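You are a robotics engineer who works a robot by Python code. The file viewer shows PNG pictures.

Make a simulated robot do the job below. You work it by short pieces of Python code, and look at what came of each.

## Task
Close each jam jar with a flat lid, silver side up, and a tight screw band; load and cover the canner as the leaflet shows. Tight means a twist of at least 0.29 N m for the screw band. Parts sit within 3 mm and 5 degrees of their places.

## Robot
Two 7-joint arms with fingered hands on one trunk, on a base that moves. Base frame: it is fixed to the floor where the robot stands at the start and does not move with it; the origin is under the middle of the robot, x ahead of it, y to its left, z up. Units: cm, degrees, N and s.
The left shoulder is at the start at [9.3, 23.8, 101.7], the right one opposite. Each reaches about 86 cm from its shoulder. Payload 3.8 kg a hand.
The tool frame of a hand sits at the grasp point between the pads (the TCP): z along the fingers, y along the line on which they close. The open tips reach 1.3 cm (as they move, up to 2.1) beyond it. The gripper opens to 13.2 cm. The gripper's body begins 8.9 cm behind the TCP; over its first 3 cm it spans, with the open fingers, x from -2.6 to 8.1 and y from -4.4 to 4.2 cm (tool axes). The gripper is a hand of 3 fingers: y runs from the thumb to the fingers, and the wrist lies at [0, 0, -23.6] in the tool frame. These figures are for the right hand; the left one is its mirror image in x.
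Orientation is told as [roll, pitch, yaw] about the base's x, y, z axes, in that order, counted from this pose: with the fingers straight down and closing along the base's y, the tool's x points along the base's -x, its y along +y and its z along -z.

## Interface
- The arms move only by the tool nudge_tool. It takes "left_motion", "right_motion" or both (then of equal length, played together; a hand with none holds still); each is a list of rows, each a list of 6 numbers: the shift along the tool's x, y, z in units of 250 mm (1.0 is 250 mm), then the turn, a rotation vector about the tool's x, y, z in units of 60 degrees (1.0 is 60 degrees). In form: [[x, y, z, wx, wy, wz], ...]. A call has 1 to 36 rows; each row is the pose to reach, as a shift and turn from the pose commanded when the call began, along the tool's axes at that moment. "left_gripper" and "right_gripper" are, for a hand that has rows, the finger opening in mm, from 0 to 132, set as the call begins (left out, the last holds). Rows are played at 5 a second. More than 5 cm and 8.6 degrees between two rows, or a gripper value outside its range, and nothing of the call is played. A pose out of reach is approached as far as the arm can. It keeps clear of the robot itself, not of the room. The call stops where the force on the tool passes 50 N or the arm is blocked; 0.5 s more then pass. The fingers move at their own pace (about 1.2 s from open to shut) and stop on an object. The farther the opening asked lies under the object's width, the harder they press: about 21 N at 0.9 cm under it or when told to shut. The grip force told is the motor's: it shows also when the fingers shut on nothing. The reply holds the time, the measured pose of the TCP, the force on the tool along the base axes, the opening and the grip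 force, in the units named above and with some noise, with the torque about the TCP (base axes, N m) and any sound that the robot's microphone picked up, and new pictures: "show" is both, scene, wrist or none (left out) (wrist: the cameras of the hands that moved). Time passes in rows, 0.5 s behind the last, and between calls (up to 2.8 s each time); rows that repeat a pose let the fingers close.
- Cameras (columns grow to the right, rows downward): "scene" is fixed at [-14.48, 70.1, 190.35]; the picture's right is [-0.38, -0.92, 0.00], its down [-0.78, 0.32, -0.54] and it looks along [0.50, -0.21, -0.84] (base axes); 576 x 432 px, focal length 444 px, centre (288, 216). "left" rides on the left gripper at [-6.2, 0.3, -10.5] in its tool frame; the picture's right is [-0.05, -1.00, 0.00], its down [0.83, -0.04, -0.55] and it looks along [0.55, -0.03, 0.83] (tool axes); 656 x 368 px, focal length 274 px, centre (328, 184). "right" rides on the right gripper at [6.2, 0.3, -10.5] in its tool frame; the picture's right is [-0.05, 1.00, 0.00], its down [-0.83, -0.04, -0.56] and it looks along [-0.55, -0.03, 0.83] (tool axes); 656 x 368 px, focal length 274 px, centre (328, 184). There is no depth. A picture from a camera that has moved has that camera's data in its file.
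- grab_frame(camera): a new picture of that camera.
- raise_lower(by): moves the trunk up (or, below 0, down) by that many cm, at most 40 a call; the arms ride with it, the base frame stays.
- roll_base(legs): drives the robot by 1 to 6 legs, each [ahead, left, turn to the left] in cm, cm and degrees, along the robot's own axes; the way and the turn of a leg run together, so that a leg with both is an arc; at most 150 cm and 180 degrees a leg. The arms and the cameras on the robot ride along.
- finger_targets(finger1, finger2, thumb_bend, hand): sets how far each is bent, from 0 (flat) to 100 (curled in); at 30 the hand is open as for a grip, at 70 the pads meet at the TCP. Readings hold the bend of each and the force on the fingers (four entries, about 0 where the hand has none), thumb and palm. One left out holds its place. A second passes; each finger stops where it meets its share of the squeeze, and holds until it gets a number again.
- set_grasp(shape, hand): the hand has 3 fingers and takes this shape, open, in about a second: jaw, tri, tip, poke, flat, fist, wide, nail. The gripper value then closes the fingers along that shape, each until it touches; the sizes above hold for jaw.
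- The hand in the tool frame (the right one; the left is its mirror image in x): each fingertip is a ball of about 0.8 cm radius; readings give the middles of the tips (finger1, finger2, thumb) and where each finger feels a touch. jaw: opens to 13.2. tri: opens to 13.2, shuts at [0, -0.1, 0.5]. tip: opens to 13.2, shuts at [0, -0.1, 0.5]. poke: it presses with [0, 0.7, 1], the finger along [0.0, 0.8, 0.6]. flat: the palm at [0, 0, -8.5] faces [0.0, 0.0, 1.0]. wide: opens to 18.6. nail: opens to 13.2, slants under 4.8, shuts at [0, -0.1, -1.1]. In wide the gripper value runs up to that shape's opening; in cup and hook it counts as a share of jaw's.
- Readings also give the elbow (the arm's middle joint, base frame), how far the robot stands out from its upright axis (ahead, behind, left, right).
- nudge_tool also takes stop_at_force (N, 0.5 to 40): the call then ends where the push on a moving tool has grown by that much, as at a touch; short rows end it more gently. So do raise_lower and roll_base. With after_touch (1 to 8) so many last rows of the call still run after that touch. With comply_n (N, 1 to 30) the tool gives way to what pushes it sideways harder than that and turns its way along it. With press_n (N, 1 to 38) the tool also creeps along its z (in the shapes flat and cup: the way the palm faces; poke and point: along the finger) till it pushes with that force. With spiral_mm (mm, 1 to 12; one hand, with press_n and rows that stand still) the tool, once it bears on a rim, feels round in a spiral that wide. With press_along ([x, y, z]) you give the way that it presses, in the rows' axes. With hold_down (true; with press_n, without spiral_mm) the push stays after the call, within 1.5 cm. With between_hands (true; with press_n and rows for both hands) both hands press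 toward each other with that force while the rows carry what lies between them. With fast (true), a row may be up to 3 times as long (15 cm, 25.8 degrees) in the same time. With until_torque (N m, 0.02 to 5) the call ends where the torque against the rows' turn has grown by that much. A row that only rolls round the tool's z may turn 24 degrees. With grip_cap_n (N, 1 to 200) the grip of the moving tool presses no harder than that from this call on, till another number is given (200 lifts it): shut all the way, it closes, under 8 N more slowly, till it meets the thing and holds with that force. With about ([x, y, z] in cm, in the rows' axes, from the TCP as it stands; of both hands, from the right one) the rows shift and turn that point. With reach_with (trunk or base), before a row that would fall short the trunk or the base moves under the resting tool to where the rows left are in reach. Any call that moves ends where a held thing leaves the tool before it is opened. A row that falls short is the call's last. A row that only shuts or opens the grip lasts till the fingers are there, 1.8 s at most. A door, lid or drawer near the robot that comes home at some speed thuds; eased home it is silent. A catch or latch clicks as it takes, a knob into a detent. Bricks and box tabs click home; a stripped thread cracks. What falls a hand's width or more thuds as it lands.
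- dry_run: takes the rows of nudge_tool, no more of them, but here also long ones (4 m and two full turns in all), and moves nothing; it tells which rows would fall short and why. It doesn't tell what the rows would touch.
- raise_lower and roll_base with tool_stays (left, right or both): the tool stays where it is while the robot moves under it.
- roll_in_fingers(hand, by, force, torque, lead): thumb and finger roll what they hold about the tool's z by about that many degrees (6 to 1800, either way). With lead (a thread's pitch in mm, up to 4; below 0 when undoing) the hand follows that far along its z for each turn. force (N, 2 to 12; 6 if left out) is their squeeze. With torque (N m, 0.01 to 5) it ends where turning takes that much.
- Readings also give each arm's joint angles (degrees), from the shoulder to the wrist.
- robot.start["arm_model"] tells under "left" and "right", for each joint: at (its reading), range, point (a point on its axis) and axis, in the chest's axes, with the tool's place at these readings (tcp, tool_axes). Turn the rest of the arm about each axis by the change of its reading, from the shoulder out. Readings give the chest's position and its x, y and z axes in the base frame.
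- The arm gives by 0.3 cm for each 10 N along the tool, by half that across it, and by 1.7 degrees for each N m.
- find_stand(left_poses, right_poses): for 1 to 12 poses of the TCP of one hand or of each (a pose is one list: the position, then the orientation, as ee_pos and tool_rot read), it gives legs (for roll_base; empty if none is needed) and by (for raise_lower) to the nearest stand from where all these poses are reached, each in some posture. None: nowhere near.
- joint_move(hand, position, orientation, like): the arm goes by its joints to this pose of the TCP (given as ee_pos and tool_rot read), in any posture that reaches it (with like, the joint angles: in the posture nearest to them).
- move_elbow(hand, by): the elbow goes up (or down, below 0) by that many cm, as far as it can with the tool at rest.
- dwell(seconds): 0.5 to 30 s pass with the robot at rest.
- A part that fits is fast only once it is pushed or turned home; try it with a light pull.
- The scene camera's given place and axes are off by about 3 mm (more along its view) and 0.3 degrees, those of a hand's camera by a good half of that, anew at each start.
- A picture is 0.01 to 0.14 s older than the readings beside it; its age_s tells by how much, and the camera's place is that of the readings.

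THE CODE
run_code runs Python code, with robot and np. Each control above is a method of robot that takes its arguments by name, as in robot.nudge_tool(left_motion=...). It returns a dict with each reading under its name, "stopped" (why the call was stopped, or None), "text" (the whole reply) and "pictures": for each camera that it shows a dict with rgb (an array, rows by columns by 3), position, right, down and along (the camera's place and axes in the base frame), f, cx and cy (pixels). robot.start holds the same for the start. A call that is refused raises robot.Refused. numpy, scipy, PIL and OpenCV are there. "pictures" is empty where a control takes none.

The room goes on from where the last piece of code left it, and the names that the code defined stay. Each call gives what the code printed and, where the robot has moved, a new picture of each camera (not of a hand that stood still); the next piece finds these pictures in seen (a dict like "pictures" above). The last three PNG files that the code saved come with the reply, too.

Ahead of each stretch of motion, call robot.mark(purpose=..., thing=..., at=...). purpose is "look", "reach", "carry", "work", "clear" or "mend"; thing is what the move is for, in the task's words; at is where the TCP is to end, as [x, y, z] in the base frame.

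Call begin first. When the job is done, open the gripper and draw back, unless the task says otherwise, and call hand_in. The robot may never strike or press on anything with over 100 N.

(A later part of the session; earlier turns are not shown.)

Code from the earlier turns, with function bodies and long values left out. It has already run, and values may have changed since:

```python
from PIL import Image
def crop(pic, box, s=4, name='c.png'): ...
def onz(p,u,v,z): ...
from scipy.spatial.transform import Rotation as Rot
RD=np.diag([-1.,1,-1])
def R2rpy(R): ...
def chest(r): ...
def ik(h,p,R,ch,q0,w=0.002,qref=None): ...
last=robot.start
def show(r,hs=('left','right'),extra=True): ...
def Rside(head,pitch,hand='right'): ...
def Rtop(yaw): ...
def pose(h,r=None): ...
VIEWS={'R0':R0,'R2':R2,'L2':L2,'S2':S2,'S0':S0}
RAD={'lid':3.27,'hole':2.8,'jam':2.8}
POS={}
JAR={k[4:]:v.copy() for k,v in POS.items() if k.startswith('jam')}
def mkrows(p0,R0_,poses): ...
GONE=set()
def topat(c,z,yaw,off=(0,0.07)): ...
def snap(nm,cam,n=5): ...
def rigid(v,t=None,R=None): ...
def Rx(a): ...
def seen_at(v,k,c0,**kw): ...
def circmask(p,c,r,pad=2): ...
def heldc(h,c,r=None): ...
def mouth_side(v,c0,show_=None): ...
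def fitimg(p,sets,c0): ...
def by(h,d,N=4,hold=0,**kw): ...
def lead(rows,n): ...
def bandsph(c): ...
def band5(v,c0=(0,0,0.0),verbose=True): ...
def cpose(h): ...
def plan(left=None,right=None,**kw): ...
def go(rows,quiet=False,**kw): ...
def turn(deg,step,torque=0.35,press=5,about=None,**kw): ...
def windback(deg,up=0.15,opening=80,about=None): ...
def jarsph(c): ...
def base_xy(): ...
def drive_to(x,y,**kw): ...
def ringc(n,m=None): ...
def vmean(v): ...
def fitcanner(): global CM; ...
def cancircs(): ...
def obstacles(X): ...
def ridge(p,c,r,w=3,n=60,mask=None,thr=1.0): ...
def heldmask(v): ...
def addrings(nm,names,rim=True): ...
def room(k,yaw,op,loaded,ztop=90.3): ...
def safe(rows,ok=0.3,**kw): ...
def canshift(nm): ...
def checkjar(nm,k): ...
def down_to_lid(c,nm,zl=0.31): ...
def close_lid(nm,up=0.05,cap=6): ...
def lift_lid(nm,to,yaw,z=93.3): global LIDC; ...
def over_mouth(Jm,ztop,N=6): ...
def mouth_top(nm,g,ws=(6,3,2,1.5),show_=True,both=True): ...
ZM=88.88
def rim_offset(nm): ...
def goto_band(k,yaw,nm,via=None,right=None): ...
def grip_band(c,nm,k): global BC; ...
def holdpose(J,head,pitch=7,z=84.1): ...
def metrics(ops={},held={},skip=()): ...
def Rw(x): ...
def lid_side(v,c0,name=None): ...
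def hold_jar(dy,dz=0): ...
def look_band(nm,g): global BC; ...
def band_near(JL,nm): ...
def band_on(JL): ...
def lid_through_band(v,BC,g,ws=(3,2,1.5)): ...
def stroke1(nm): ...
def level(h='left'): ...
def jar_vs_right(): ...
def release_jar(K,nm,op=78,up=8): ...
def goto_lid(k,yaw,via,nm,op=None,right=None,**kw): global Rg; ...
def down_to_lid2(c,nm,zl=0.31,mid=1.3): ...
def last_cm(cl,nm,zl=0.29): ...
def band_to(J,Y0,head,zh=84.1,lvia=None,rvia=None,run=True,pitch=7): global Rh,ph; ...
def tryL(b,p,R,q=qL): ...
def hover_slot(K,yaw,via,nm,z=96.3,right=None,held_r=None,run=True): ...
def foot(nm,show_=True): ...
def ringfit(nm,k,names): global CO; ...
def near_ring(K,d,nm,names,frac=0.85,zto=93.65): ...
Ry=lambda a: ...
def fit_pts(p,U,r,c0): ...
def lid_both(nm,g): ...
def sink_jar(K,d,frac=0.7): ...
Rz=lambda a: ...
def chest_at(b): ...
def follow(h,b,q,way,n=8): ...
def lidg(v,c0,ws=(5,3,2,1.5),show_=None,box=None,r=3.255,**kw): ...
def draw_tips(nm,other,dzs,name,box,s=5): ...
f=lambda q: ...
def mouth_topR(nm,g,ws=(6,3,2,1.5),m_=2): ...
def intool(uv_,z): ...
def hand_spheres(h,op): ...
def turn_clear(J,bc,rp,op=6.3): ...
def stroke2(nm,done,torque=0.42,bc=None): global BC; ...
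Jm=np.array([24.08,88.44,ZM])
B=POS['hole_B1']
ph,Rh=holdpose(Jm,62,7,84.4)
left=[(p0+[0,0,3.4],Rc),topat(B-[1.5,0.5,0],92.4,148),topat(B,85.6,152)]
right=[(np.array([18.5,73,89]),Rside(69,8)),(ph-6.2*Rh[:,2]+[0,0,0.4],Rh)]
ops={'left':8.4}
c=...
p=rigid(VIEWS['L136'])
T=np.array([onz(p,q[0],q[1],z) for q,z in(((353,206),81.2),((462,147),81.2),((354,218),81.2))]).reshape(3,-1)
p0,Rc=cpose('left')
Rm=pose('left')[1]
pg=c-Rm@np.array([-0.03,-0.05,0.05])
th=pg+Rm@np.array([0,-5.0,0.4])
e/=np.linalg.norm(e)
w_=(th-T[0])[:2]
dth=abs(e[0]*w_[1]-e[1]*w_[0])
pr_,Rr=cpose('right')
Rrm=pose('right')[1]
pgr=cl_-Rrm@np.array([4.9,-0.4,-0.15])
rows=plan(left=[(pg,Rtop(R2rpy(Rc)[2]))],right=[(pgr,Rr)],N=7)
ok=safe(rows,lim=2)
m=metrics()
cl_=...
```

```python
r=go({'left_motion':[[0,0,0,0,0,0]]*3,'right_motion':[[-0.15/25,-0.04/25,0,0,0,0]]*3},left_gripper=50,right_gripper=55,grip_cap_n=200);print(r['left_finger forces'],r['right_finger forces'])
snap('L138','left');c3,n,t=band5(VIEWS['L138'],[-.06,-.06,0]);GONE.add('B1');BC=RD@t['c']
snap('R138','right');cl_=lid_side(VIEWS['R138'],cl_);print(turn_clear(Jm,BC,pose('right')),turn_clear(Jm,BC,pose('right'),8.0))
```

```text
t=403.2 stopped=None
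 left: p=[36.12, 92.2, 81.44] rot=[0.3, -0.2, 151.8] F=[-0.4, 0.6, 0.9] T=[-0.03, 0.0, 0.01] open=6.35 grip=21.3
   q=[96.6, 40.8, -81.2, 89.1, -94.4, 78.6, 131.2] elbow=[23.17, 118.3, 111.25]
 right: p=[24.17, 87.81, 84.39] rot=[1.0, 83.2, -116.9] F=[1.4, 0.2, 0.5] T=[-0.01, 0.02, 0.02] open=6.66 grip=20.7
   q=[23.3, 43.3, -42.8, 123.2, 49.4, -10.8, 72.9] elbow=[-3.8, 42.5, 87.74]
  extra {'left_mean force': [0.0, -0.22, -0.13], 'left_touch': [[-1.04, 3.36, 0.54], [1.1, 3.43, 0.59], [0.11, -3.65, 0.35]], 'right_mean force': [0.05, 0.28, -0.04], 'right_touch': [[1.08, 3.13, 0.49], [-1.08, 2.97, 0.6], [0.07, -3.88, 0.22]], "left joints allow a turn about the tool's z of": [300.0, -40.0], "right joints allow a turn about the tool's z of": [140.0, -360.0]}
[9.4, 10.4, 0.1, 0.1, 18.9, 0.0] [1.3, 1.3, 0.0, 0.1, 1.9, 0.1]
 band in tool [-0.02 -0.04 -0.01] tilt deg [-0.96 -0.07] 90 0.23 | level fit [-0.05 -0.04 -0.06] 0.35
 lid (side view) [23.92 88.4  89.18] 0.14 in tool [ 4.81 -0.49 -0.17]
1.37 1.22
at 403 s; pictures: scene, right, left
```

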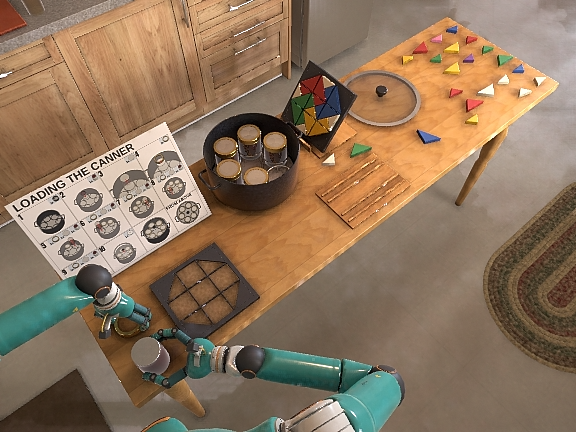

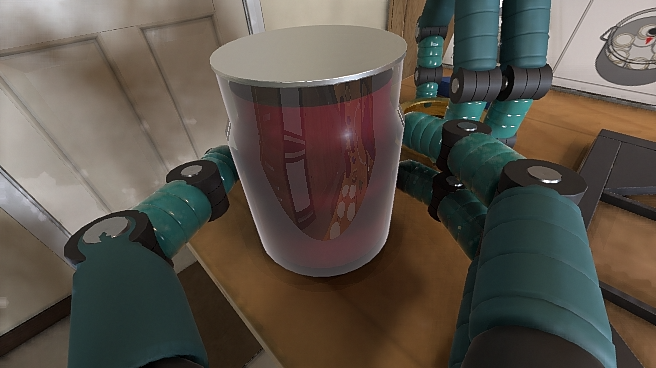

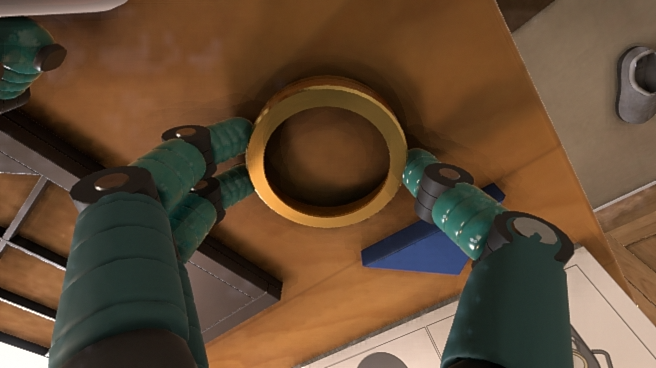

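```python
import inspect
p0,R0=cpose('left')
for Y0 in (156,158,160):
    pe,Re=topat(Jm,92.2,Y0,BC[:2])
    rows=plan(left=[(p0+[0,0,4],R0),(p0+[-1,-0.3,11.2],R0),(pe+[3.0,1.0,0.6],Re),(pe,Re)],vmax=2.6,blend=1.0)
    print(Y0,len(rows['left_motion']),safe(rows,held={'left':bandsph(BC)}))
    print(metrics(held={'left':bandsph(BC)}))
```

```text
 clear left {'table': (0.9, 1), 'J1': (1.5, 11)}
 hands apart 2.7 11
156 11 True
{('left', 'table'): np.float64(0.9199531422739369), ('left', 'rack'): np.float64(57.44189091734395), ('left', 'stand'): np.float64(67.29838300903718), ('left', 'leaflet'): np.float64(8.019226364343547), ('left', 'tray'): np.float64(3.3829289606974777), ('left', 'cover'): np.float64(91.49394033222131), ('left', 'canner'): np.float64(37.765373327557825), ('left', 'J1'): np.float64(1.476746046892839), ('left', 'in_BL'): np.float64(47.373439793673285), ('left', 'in_BR'): np.float64(55.130652913776885), ('left', 'in_L'): np.float64(40.35674490066469), ('left', 'in_R'): np.float64(56.003557874060604), ('left', 'in_FL'): np.float64(41.410699172589005), ('left', 'wrist'): np.float64(39.77529862077627)}
 clear left {'table': (0.9, 1), 'J1': (1.5, 11)}
 hands apart 2.6 11
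158 11 True
{('left', 'table'): np.float64(0.9198766784604373), ('left', 'rack'): np.float64(57.44188320826706), ('left', 'stand'): np.float64(67.29838037948126), ('left', 'leaflet'): np.float64(8.019226364343547), ('left', 'tray'): np.float64(3.382883620118542), ('left', 'cover'): np.float64(91.49393756399277), ('left', 'canner'): np.float64(37.765373327557825), ('left', 'J1'): np.float64(1.476746046892839), ('left', 'in_BL'): np.float64(47.373433745615884), ('left', 'in_BR'): np.float64(55.13064498586169), ('left', 'in_L'): np.float64(40.35674490066469), ('left', 'in_R'): np.float64(56.003557874060604), ('left', 'in_FL'): np.float64(41.410699172589005), ('left', 'wrist'): np.float64(39.776634901443884)}
 clear left {'table': (0.9, 1), 'J1': (1.5, 11)}
 hands apart 2.6 11
160 11 True
{('left', 'table'): np.float64(0.9197997645401699), ('left', 'rack'): np.float64(57.44187545391017), ('left', 'stand'): np.float64(67.29837773453248), ('left', 'leaflet'): np.float64(8.019226364343547), ('left', 'tray'): np.float64(3.382838013529616), ('left', 'cover'): np.float64(91.4939347795326), ('left', 'canner'): np.float64(37.765373327557825), ('left', 'J1'): np.float64(1.4767460468928248), ('left', 'in_BL'): np.float64(47.37342766207694), ('left', 'in_BR'): np.float64(55.13063701138205), ('left', 'in_L'): np.float64(40.35674490066469), ('left', 'in_R'): np.float64(56.003557874060604), ('left', 'in_FL'): np.float64(41.410699172589005), ('left', 'wrist'): np.float64(39.777932163317224)}
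at 403 s; pictures: scene
```

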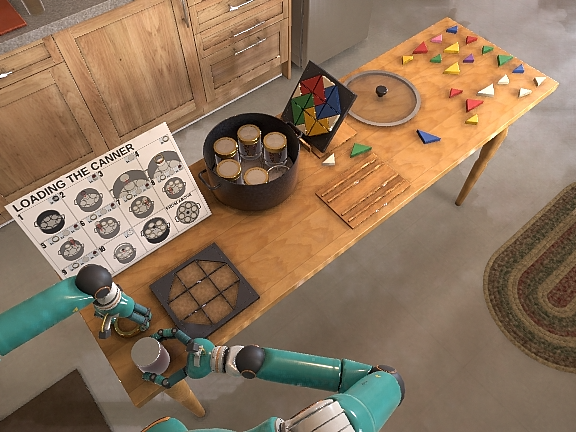

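```python
ch=chest(last)
for Y0 in (154,156,158,160):
    pe,Re=topat(Jm,92.2,Y0,BC[:2])
    way=[(p0,R0),(p0+[-1,-0.3,11.2],R0),(pe,Re)]
    q=np.array(last['left_joint angles'],float)
    from scipy.spatial.transform import Slerp
    for (pa,Ra),(pb,Rb) in zip(way[:-1],way[1:]):
        S=Slerp([0,1],Rot.from_matrix([Ra,Rb]))
        for s in np.linspace(0,1,9): q,e=ik('left',pa+(pb-pa)*s,S(s).as_matrix(),ch,q)
    print(Y0,np.round(q),e)
```

```text
154 [107.  44. -76. 115. -86.  87. 158.] 7.477256093529825e-05
156 [107.  44. -76. 115. -86.  87. 160.] 7.882810915400174e-05
158 [107.  44. -76. 115. -86.  87. 162.] 8.290625525439687e-05
160 [107.  44. -76. 115. -86.  87. 164.] 8.700406765700518e-05
at 403 s; pictures: none, as the robot has not moved
```

```python
Y0=158.5
pe,Re=topat(Jm,92.2,Y0,BC[:2])
rows=plan(left=[(p0+[0,0,4],R0),(p0+[-1,-0.3,11.2],R0),(pe+[3.0,1.0,0.6],Re),(pe,Re)],vmax=2.6,blend=1.0)
robot.mark(purpose='carry',thing='screw band',at=[float(x) for x in pe])
r=go(rows);show(r,['right'],False);print(r['left_finger forces'],r['right_finger forces'])
JL=look_band('L139',Jm);print(JL,BC)
c=lid_both('L139',JL)
```

```text
t=405.8 stopped=None
 left: p=[23.87, 88.23, 92.38] rot=[-0.3, -0.1, 158.7] F=[-0.3, -0.4, 0.0] T=[0.02, -0.01, 0.0] open=6.34 grip=20.8
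   q=[106.4, 43.0, -74.9, 114.8, -86.4, 87.7, 163.5] elbow=[23.71, 117.92, 117.19]
  extra {'left_touch': [[-1.02, 3.39, 0.53], [1.08, 3.35, 0.51], [0.07, -3.59, 0.42]], "left joints allow a turn about the tool's z of": [330.0, -10.0]}
t=405.8 stopped=None
 right: p=[24.14, 87.83, 84.39] rot=[0.9, 83.1, -116.9] F=[-0.4, -0.7, 0.6] T=[-0.01, 0.01, -0.04] open=6.28 grip=17.8
   q=[23.1, 43.1, -42.7, 123.3, 49.3, -11.0, 72.9] elbow=[-3.49, 42.27, 88.02]
[10.1, 10.1, 0.0, 0.1, 19.8, 0.0] [9.3, 9.5, 0.0, 0.1, 18.6, 0.0]
 band in tool [-0.06 -0.06 -0.1 ] tilt deg [-0.1  -0.01] 81 0.22 | level fit [-0.06 -0.06 -0.11] 0.22
 lid on jar (array([23.98, 88.51, 89.08]), 3.255, 65, 0.2)
 lid-band [ 0.14  0.2  -3.4 ]
[23.98 88.51 89.08] [-0.06 -0.06 -0.1 ]
 lid both [23.93 88.53 89.15] 0.09728161513534153 66 0 lid-band [ 0.09  0.22 -3.33]
at 406 s; pictures: scene, right, left, a.png
```

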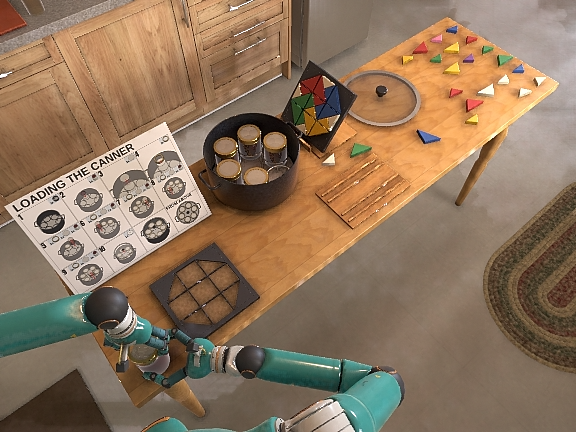

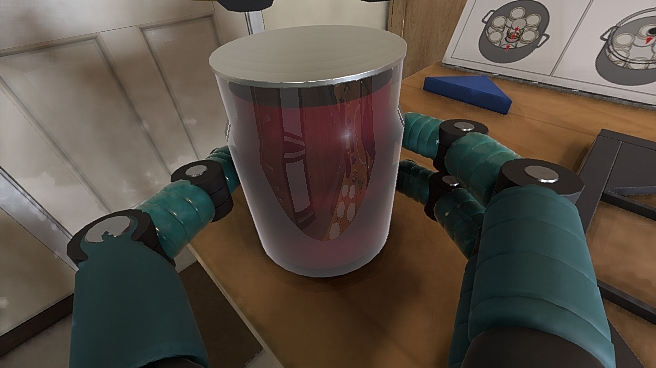

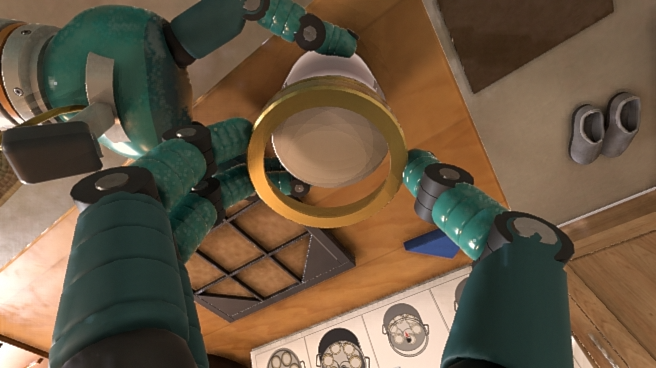

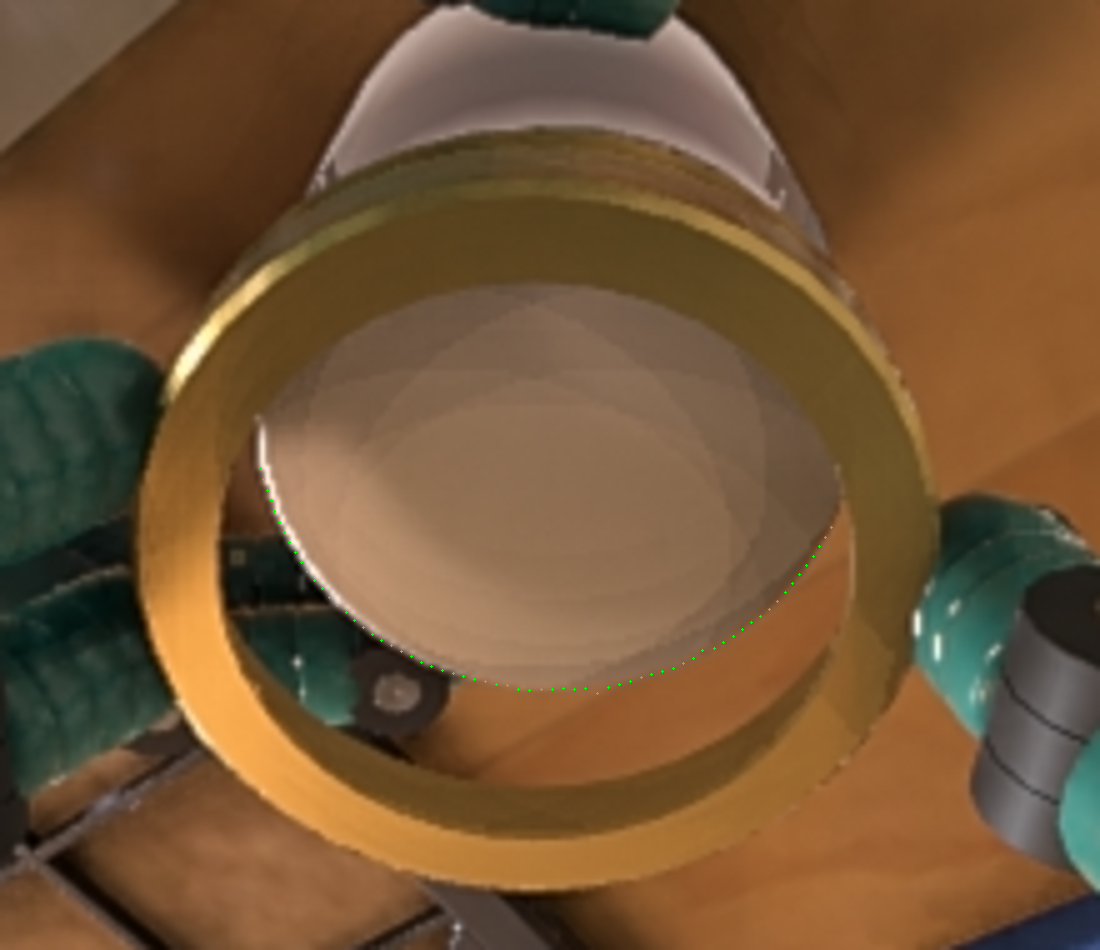

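```python
JL=band_near(0.5*(c+JL),'L140');print(JL,heldc('left',BC))
c=lid_both('L140',JL)
```

```text
[24.17, 88.43, 90.63] [-0.2, -0.2, 158.7] [0.5, 0.3, 2.5] [9.4, 9.6, 0.1, 0.1, 18.5, 0.0]
 band in tool [-0.01 -0.05  0.03] tilt deg [-0.79 -1.55] 80 0.37 | level fit [-0.04 -0.05 -0.07] 0.69
 lid on jar (array([24.07, 88.41, 89.08]), 3.255, 53, 0.16)
 lid-band [-0.12 -0.07 -1.52]
[24.07 88.41 89.08] [24.18 88.48 90.6 ]
 lid both [24.01 88.42 89.15] 0.07311813469911163 52 0 lid-band [-0.17 -0.05 -1.46]
at 407 s; pictures: scene, left, a.png
```

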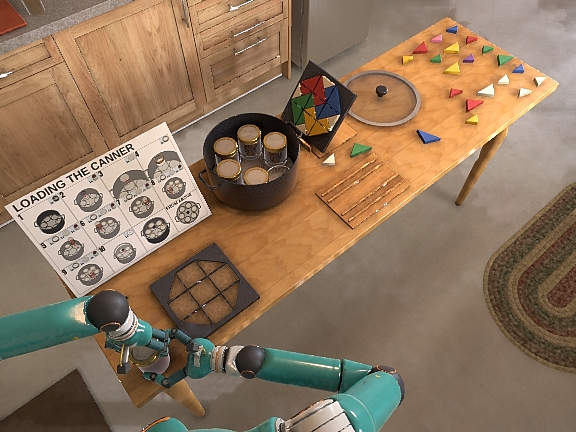

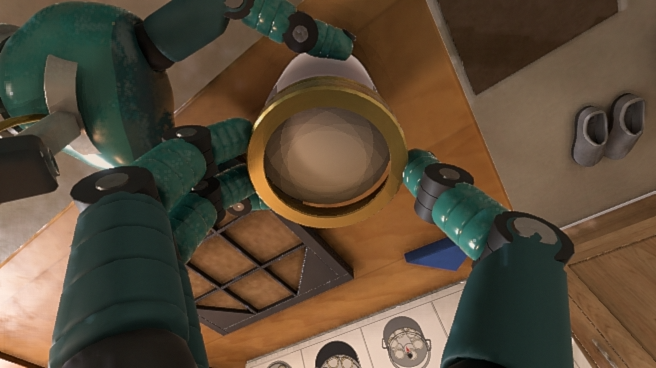

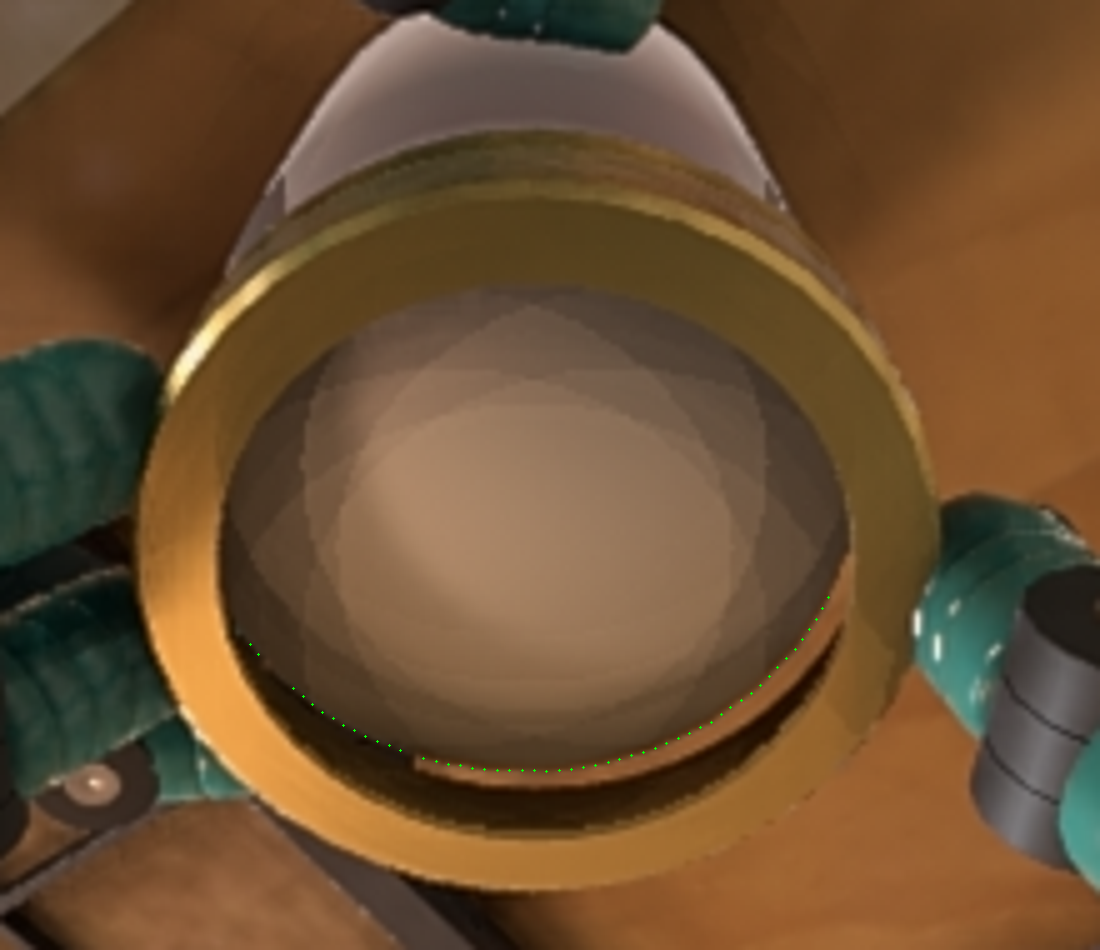

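```python
snap('R140','right',6)
crop(VIEWS['R140'],(170,0,450,140),s=4) if 'box' not in inspect.signature(crop).parameters else None
a=VIEWS['L139']['rgb'].astype(float);b=VIEWS['L140']['rgb'].astype(float)
print(last['left_mean force'] if 'left_mean force' in last else None)
```

```text
None
at 407 s; pictures: none, as the robot has not moved
```

```python
crop(VIEWS['R140'],(170,0,450,140),s=4,name='c.png')
BC=np.array([-0.06,-0.06,-0.1]);print(heldc('left',BC))
c=lid_both('L140',JL)
```

```text
[24.14 88.51 90.73]
 lid both [24.01 88.42 89.15] 0.07723005951587861 56 0 lid-band [-0.12 -0.08 -1.58]
at 407 s; pictures: c.png, a.png
```

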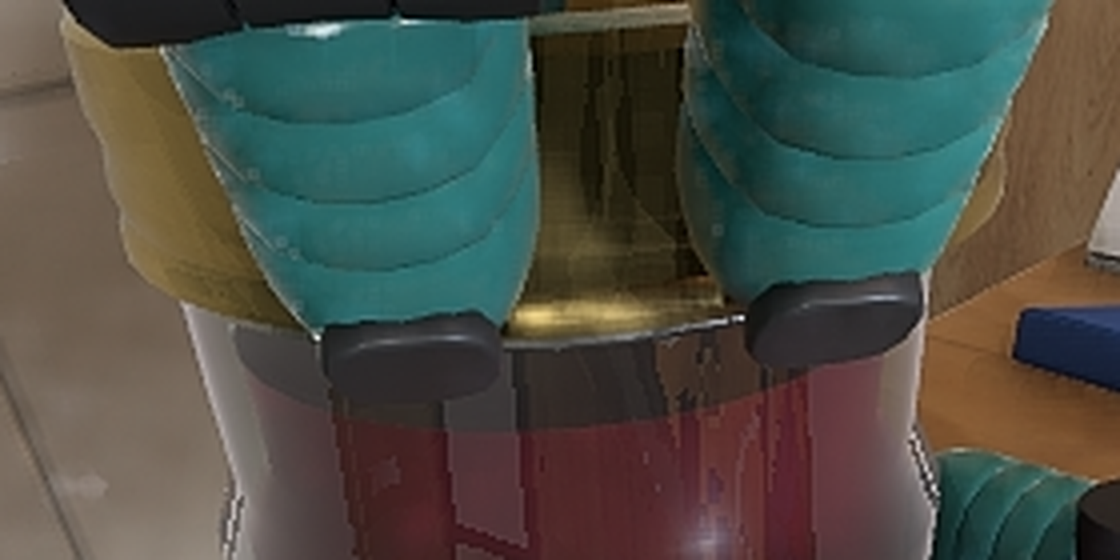

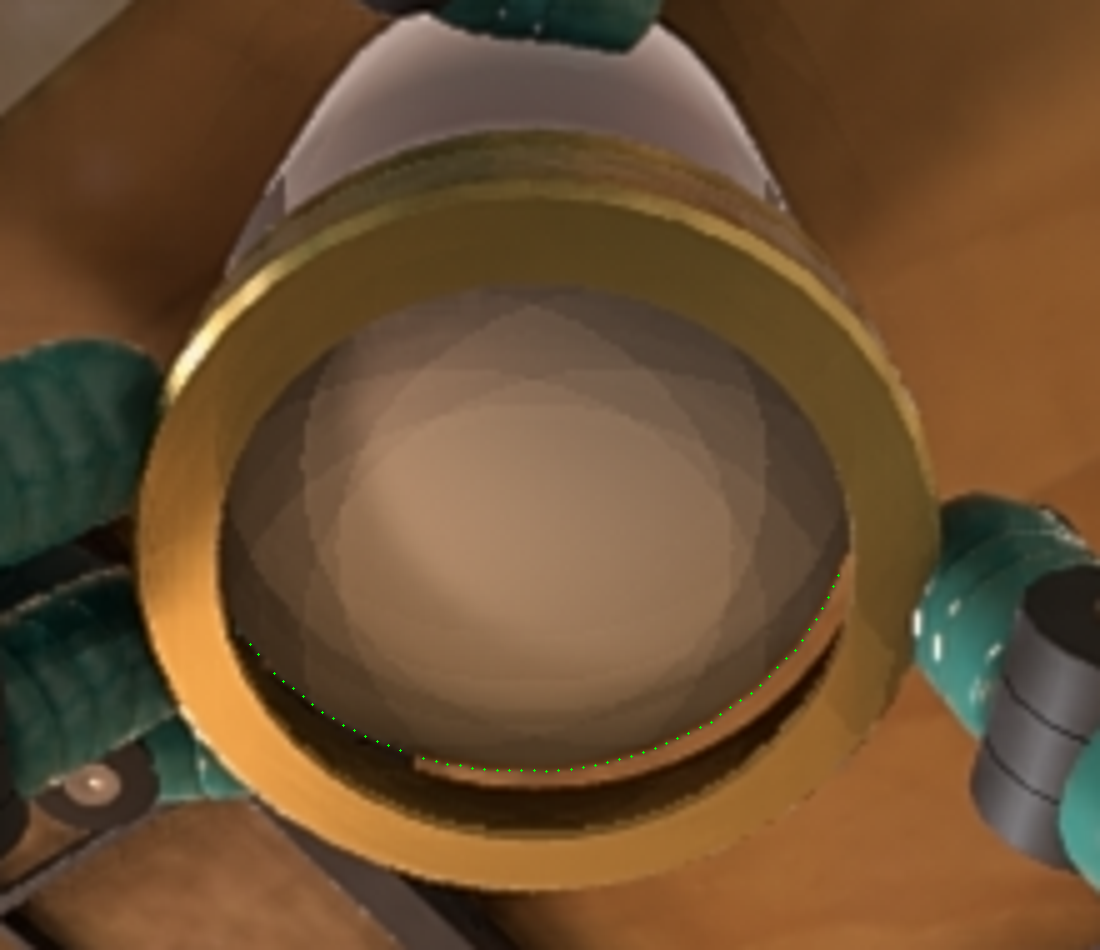

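```python
tgt=0.6*(0.5*(JL+c))+0.4*heldc('left',BC)
r=band_on(tgt);show(r,['right'],False)
snap('L141','left');c3,n,t=band5(VIEWS['L141'],BC);print(heldc('left',c3))
snap('R141','right');crop(VIEWS['R141'],(170,0,450,140),s=4,name='c.png')
```

```text
t=408.1 stopped=stopped in row 4 (left hand): the force on the tool changed by as much as was asked; the commanded pose now lies on the row's line, as far along as the tool got
 left: p=[24.14, 88.56, 90.52] rot=[0.1, 0.0, 158.8] F=[0.0, 0.3, 2.5] T=[-0.06, 0.09, -0.01] open=6.34 grip=21.4
   q=[104.9, 43.1, -76.8, 114.6, -88.4, 85.6, 162.8] elbow=[23.15, 118.1, 116.42]
  extra {'left_touch': [[-0.97, 3.36, 0.49], [1.0, 3.45, 0.49], [0.07, -3.64, 0.4]], "left joints allow a turn about the tool's z of": [330.0, -10.0], 'stopped in row 4 (left hand)': "the force on the tool changed by as much as was asked; the commanded pose now lies on the row's line, as far along as the tool got"}
band top [24.11 88.64 90.62]
t=408.1 stopped=stopped in row 4 (left hand): the force on the tool changed by as much as was asked; the commanded pose now lies on the row's line, as far along as the tool got
 right: p=[24.13, 87.83, 84.39] rot=[1.2, 83.0, -116.7] F=[0.5, 0.0, -0.1] T=[-0.02, 0.01, 0.0] open=6.28 grip=17.8
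   q=[23.2, 43.2, -42.9, 123.2, 49.4, -10.8, 72.9] elbow=[-3.57, 42.6, 87.92]
 band in tool [-0.02 -0.05 -0.01] tilt deg [ 1.08 -1.6 ] 80 0.32 | level fit [ 0.01 -0.04  0.08] 0.58
[24.16 88.59 90.44]
at 408 s; pictures: scene, c.png
```

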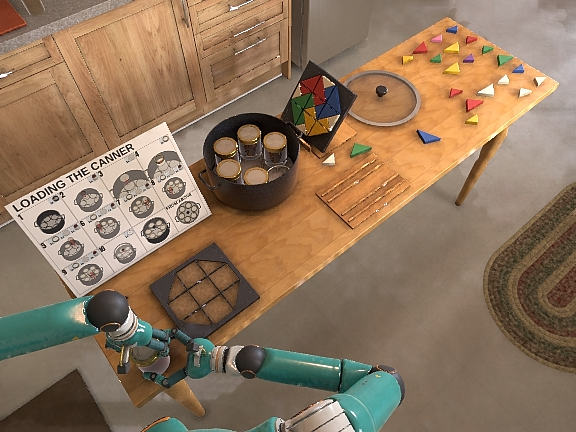

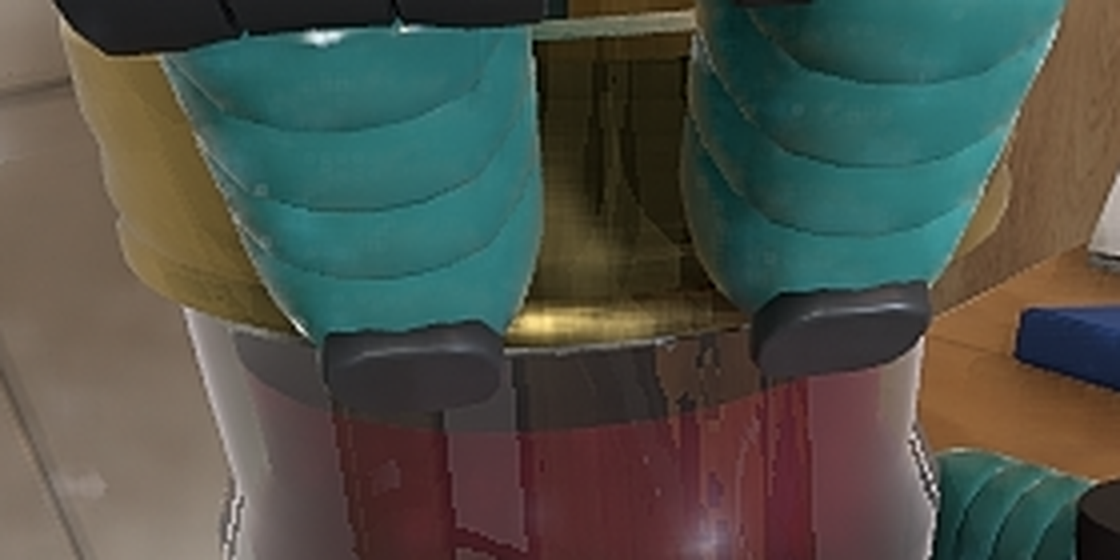

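```python
c=lid_both('L141',JL);tl=lid_through_band(VIEWS['L141'],BC,JL)
p=rigid(VIEWS['L141'])
a=VIEWS['L139']['rgb'].astype(float);b=VIEWS['L141']['rgb'].astype(float)
im=np.concatenate([a[60:240,230:430],b[60:240,230:430]],1);Image.fromarray(im.astype(np.uint8)).resize((1600,720),Image.LANCZOS).save('c.png')
```

```text
lid both [24.9  88.38 88.14] 0.3402127366256168 38 0 lid-band [ 0.79 -0.25 -2.48]
 lid on jar (array([24.16, 88.43, 89.08]), 3.255, 19, 0.48)
 lid-band [ 0.05 -0.2  -1.54]
at 408 s; pictures: a.png, c.png
```

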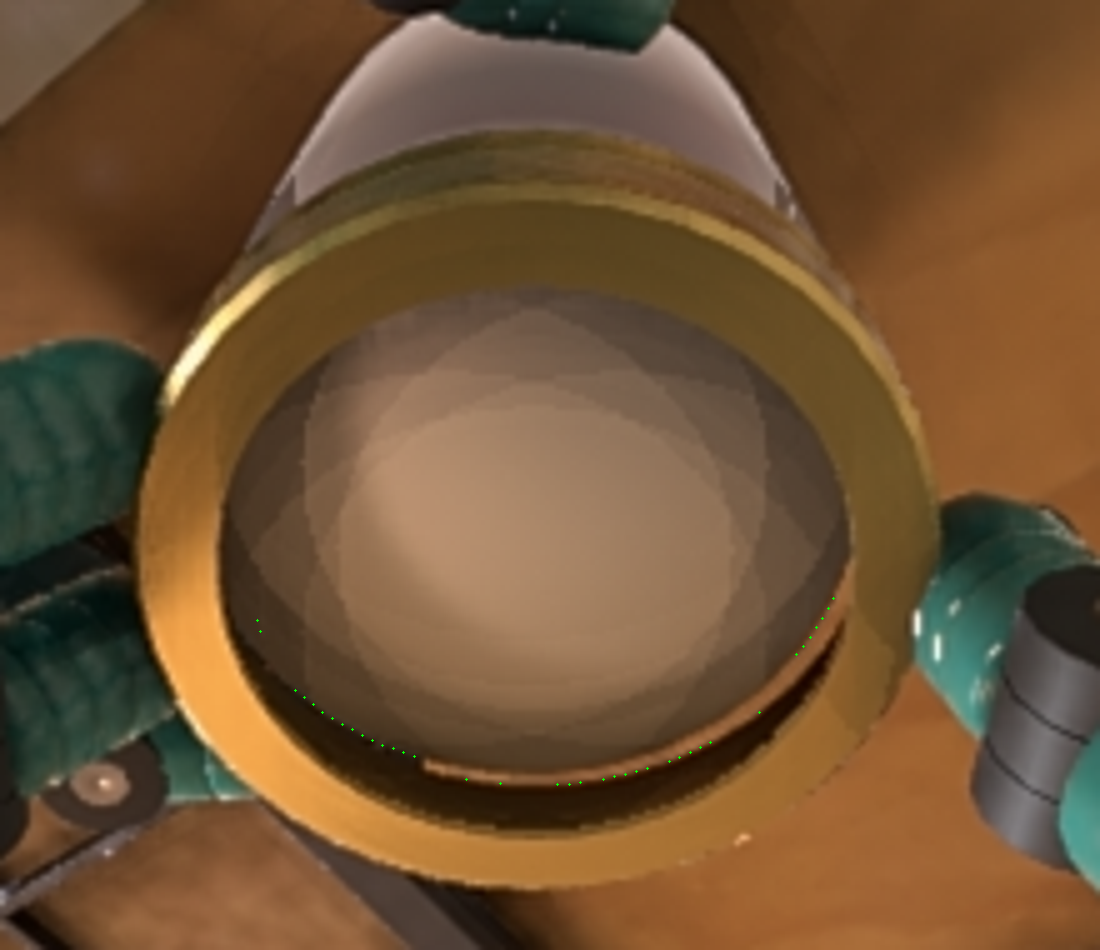

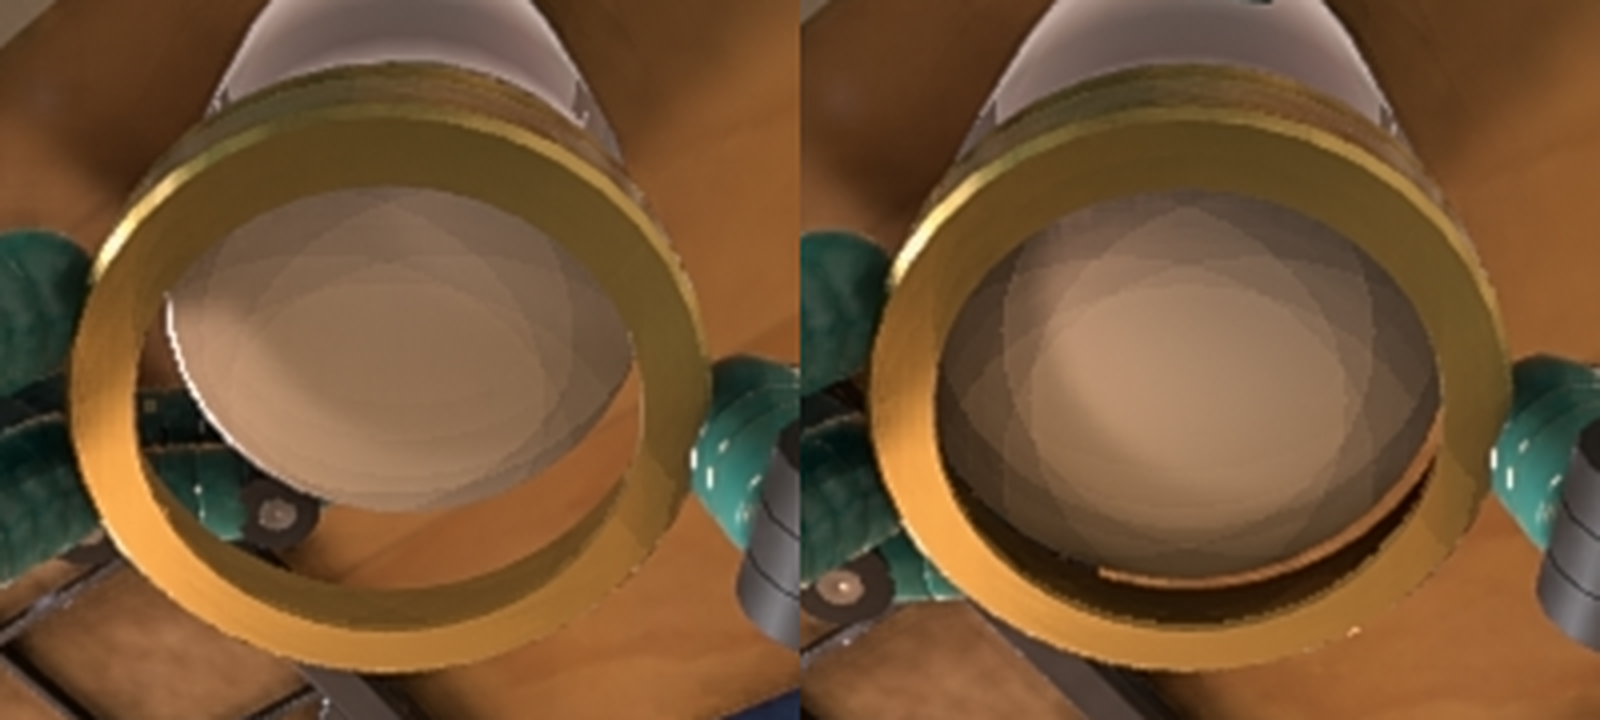

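```python
p0,Rc=cpose('left');d=np.array([-0.8,-0.6,0])*0.17
robot.mark(purpose='mend',thing='screw band',at=[float(x) for x in p0+d+[0,0,-0.6]])
ps=[(p0+0.4*d+[0,0,0.15],Rc),(p0+d+[0,0,0.15],Rc)]+[(p0+d+[0,0,-z],Rc) for z in np.arange(0.0,1.1,0.15)]
r=go({'left_motion':mkrows(p0,Rc,ps)},stop_at_force=5);print('band top',heldc('left',BC))
snap('L142','left');c3,n,t=band5(VIEWS['L142'],BC);print(heldc('left',c3))
snap('R142','right');crop(VIEWS['R142'],(170,0,450,140),s=4,name='c.png')
```

```text
t=410.1 stopped=stopped in row 8 (left hand): the force on the tool changed by as much as was asked; the commanded pose now lies on the row's line, as far along as the tool got
 left: p=[23.93, 88.49, 90.21] rot=[-0.2, -0.2, 158.6] F=[0.0, -0.4, 1.6] T=[0.01, 0.06, -0.01] open=6.31 grip=21.3
   q=[104.7, 42.8, -77.0, 114.8, -88.7, 85.6, 163.1] elbow=[23.52, 118.18, 116.34]
  extra {'left_touch': [[-1.0, 3.49, 0.54], [1.19, 3.36, 0.52], [0.12, -3.55, 0.43]], "left joints allow a turn about the tool's z of": [330.0, -10.0], 'stopped in row 8 (left hand)': "the force on the tool changed by as much as was asked; the commanded pose now lies on the row's line, as far along as the tool got"}
band top [23.9  88.57 90.31]
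 band in tool [ 0.03 -0.05 -0.06] tilt deg [3.66 0.22] 90 0.19 | level fit [ 0.08 -0.07  0.12] 0.92
[24.03 88.52 90.09]
at 410 s; pictures: scene, c.png
```

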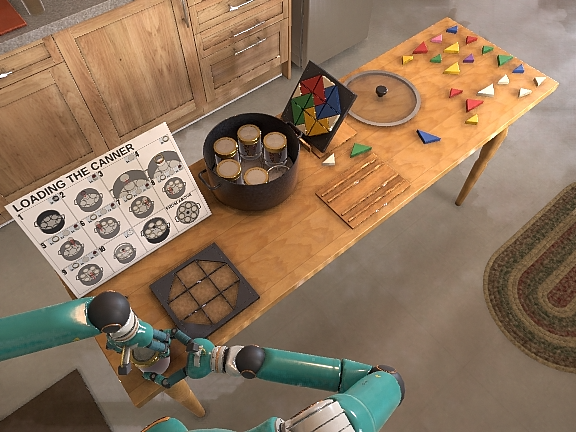

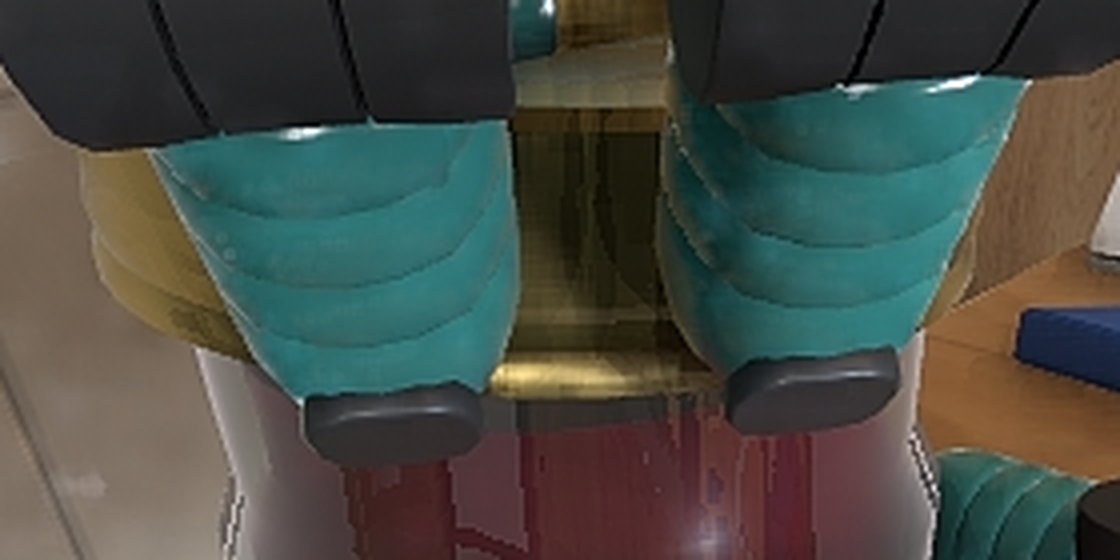

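```python
a=VIEWS['L141']['rgb'].astype(float);b=VIEWS['L142']['rgb'].astype(float)
im=np.concatenate([a[40:240,230:430],b[40:240,230:430]],1);Image.fromarray(im.astype(np.uint8)).resize((1600,800),Image.LANCZOS).save('c.png')
a=VIEWS['R141']['rgb'].astype(float);b=VIEWS['R142']['rgb'].astype(float);c_=VIEWS['R138']['rgb'].astype(float)
im=np.concatenate([c_[0:130,170:450],a[0:130,170:450],b[0:130,170:450]],0);Image.fromarray(im.astype(np.uint8)).resize((980,1365),Image.LANCZOS).save('d.png')
print(RAD)
```

```text
{'lid': np.float64(3.252085465455822), 'hole': 2.785, 'jam': np.float64(2.6996388436662735)}
at 410 s; pictures: c.png, d.png
```

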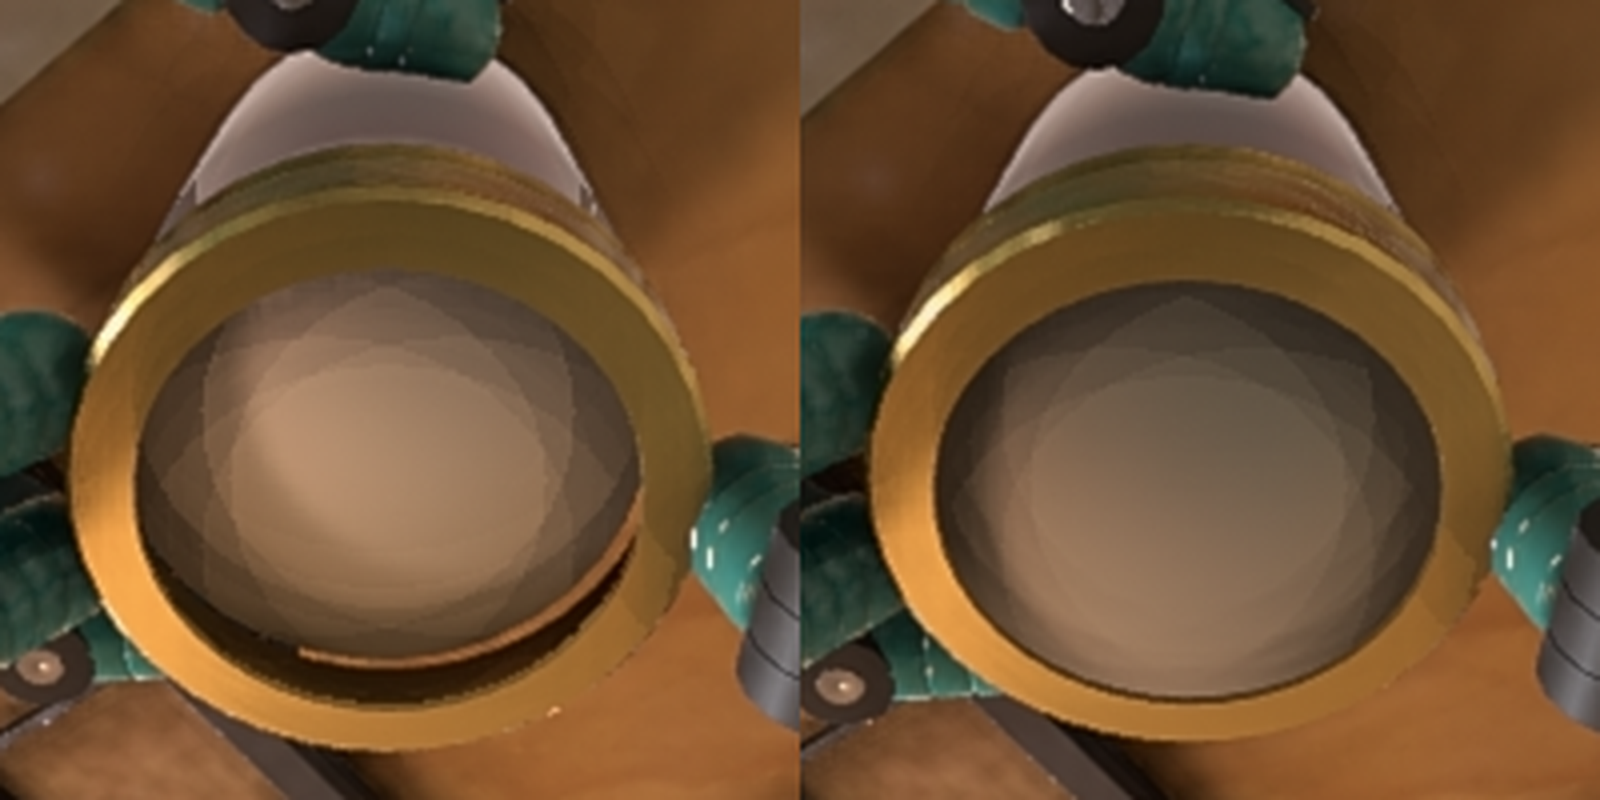

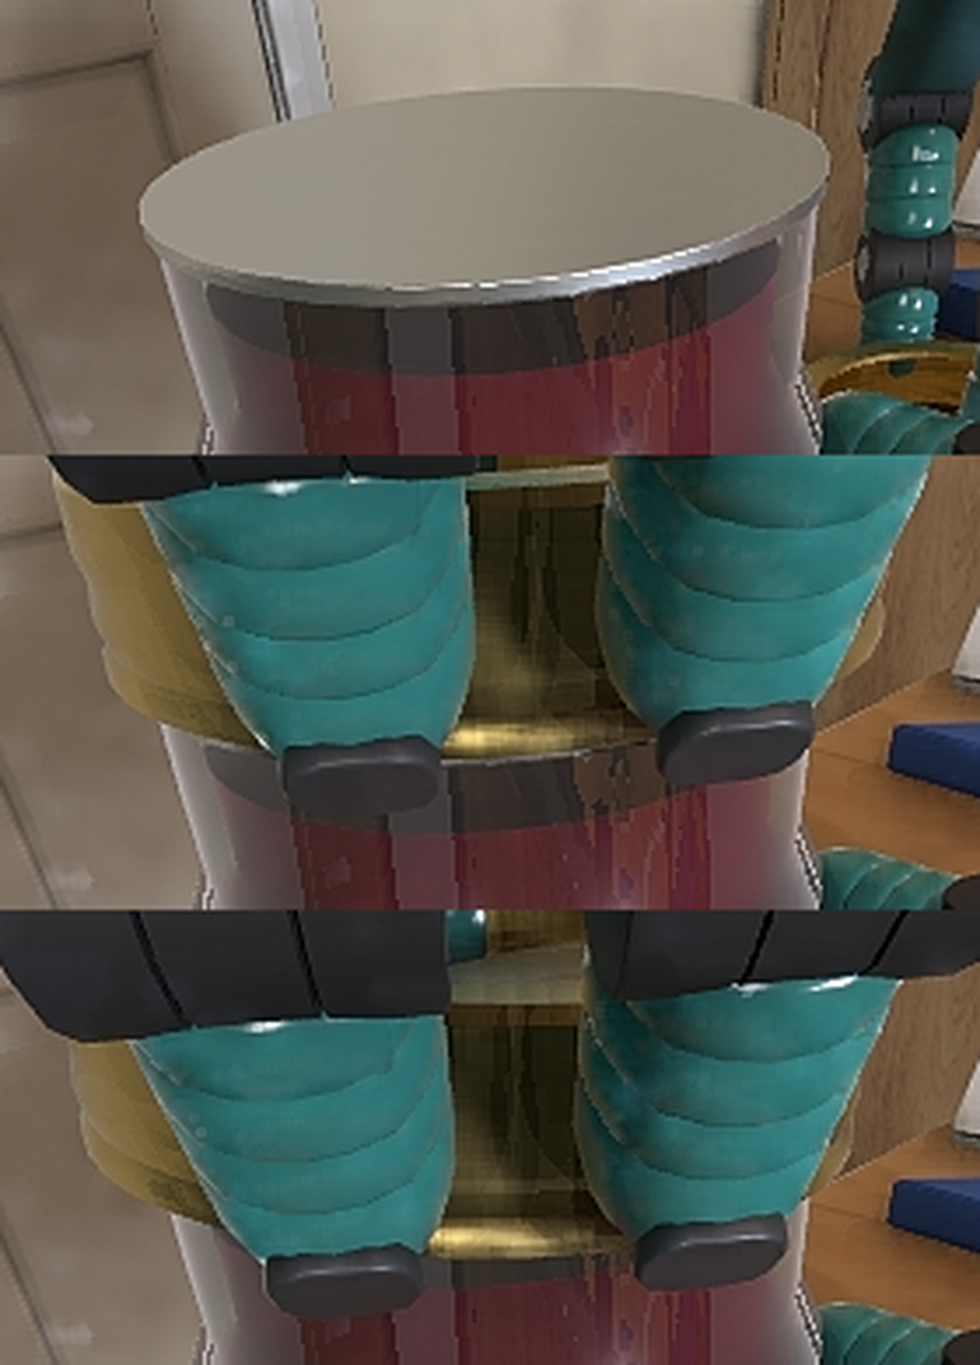

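```python
g=robot.grab_frame(camera='right');print([k for k in g.keys()][:40]);print(g['text'][:600])
crop(VIEWS['R142'],(180,20,460,130),s=6,name='c.png')
```

```text
['stopped', 'text', 'taken', 'pictures']
taken
at 410 s; pictures: c.png
```

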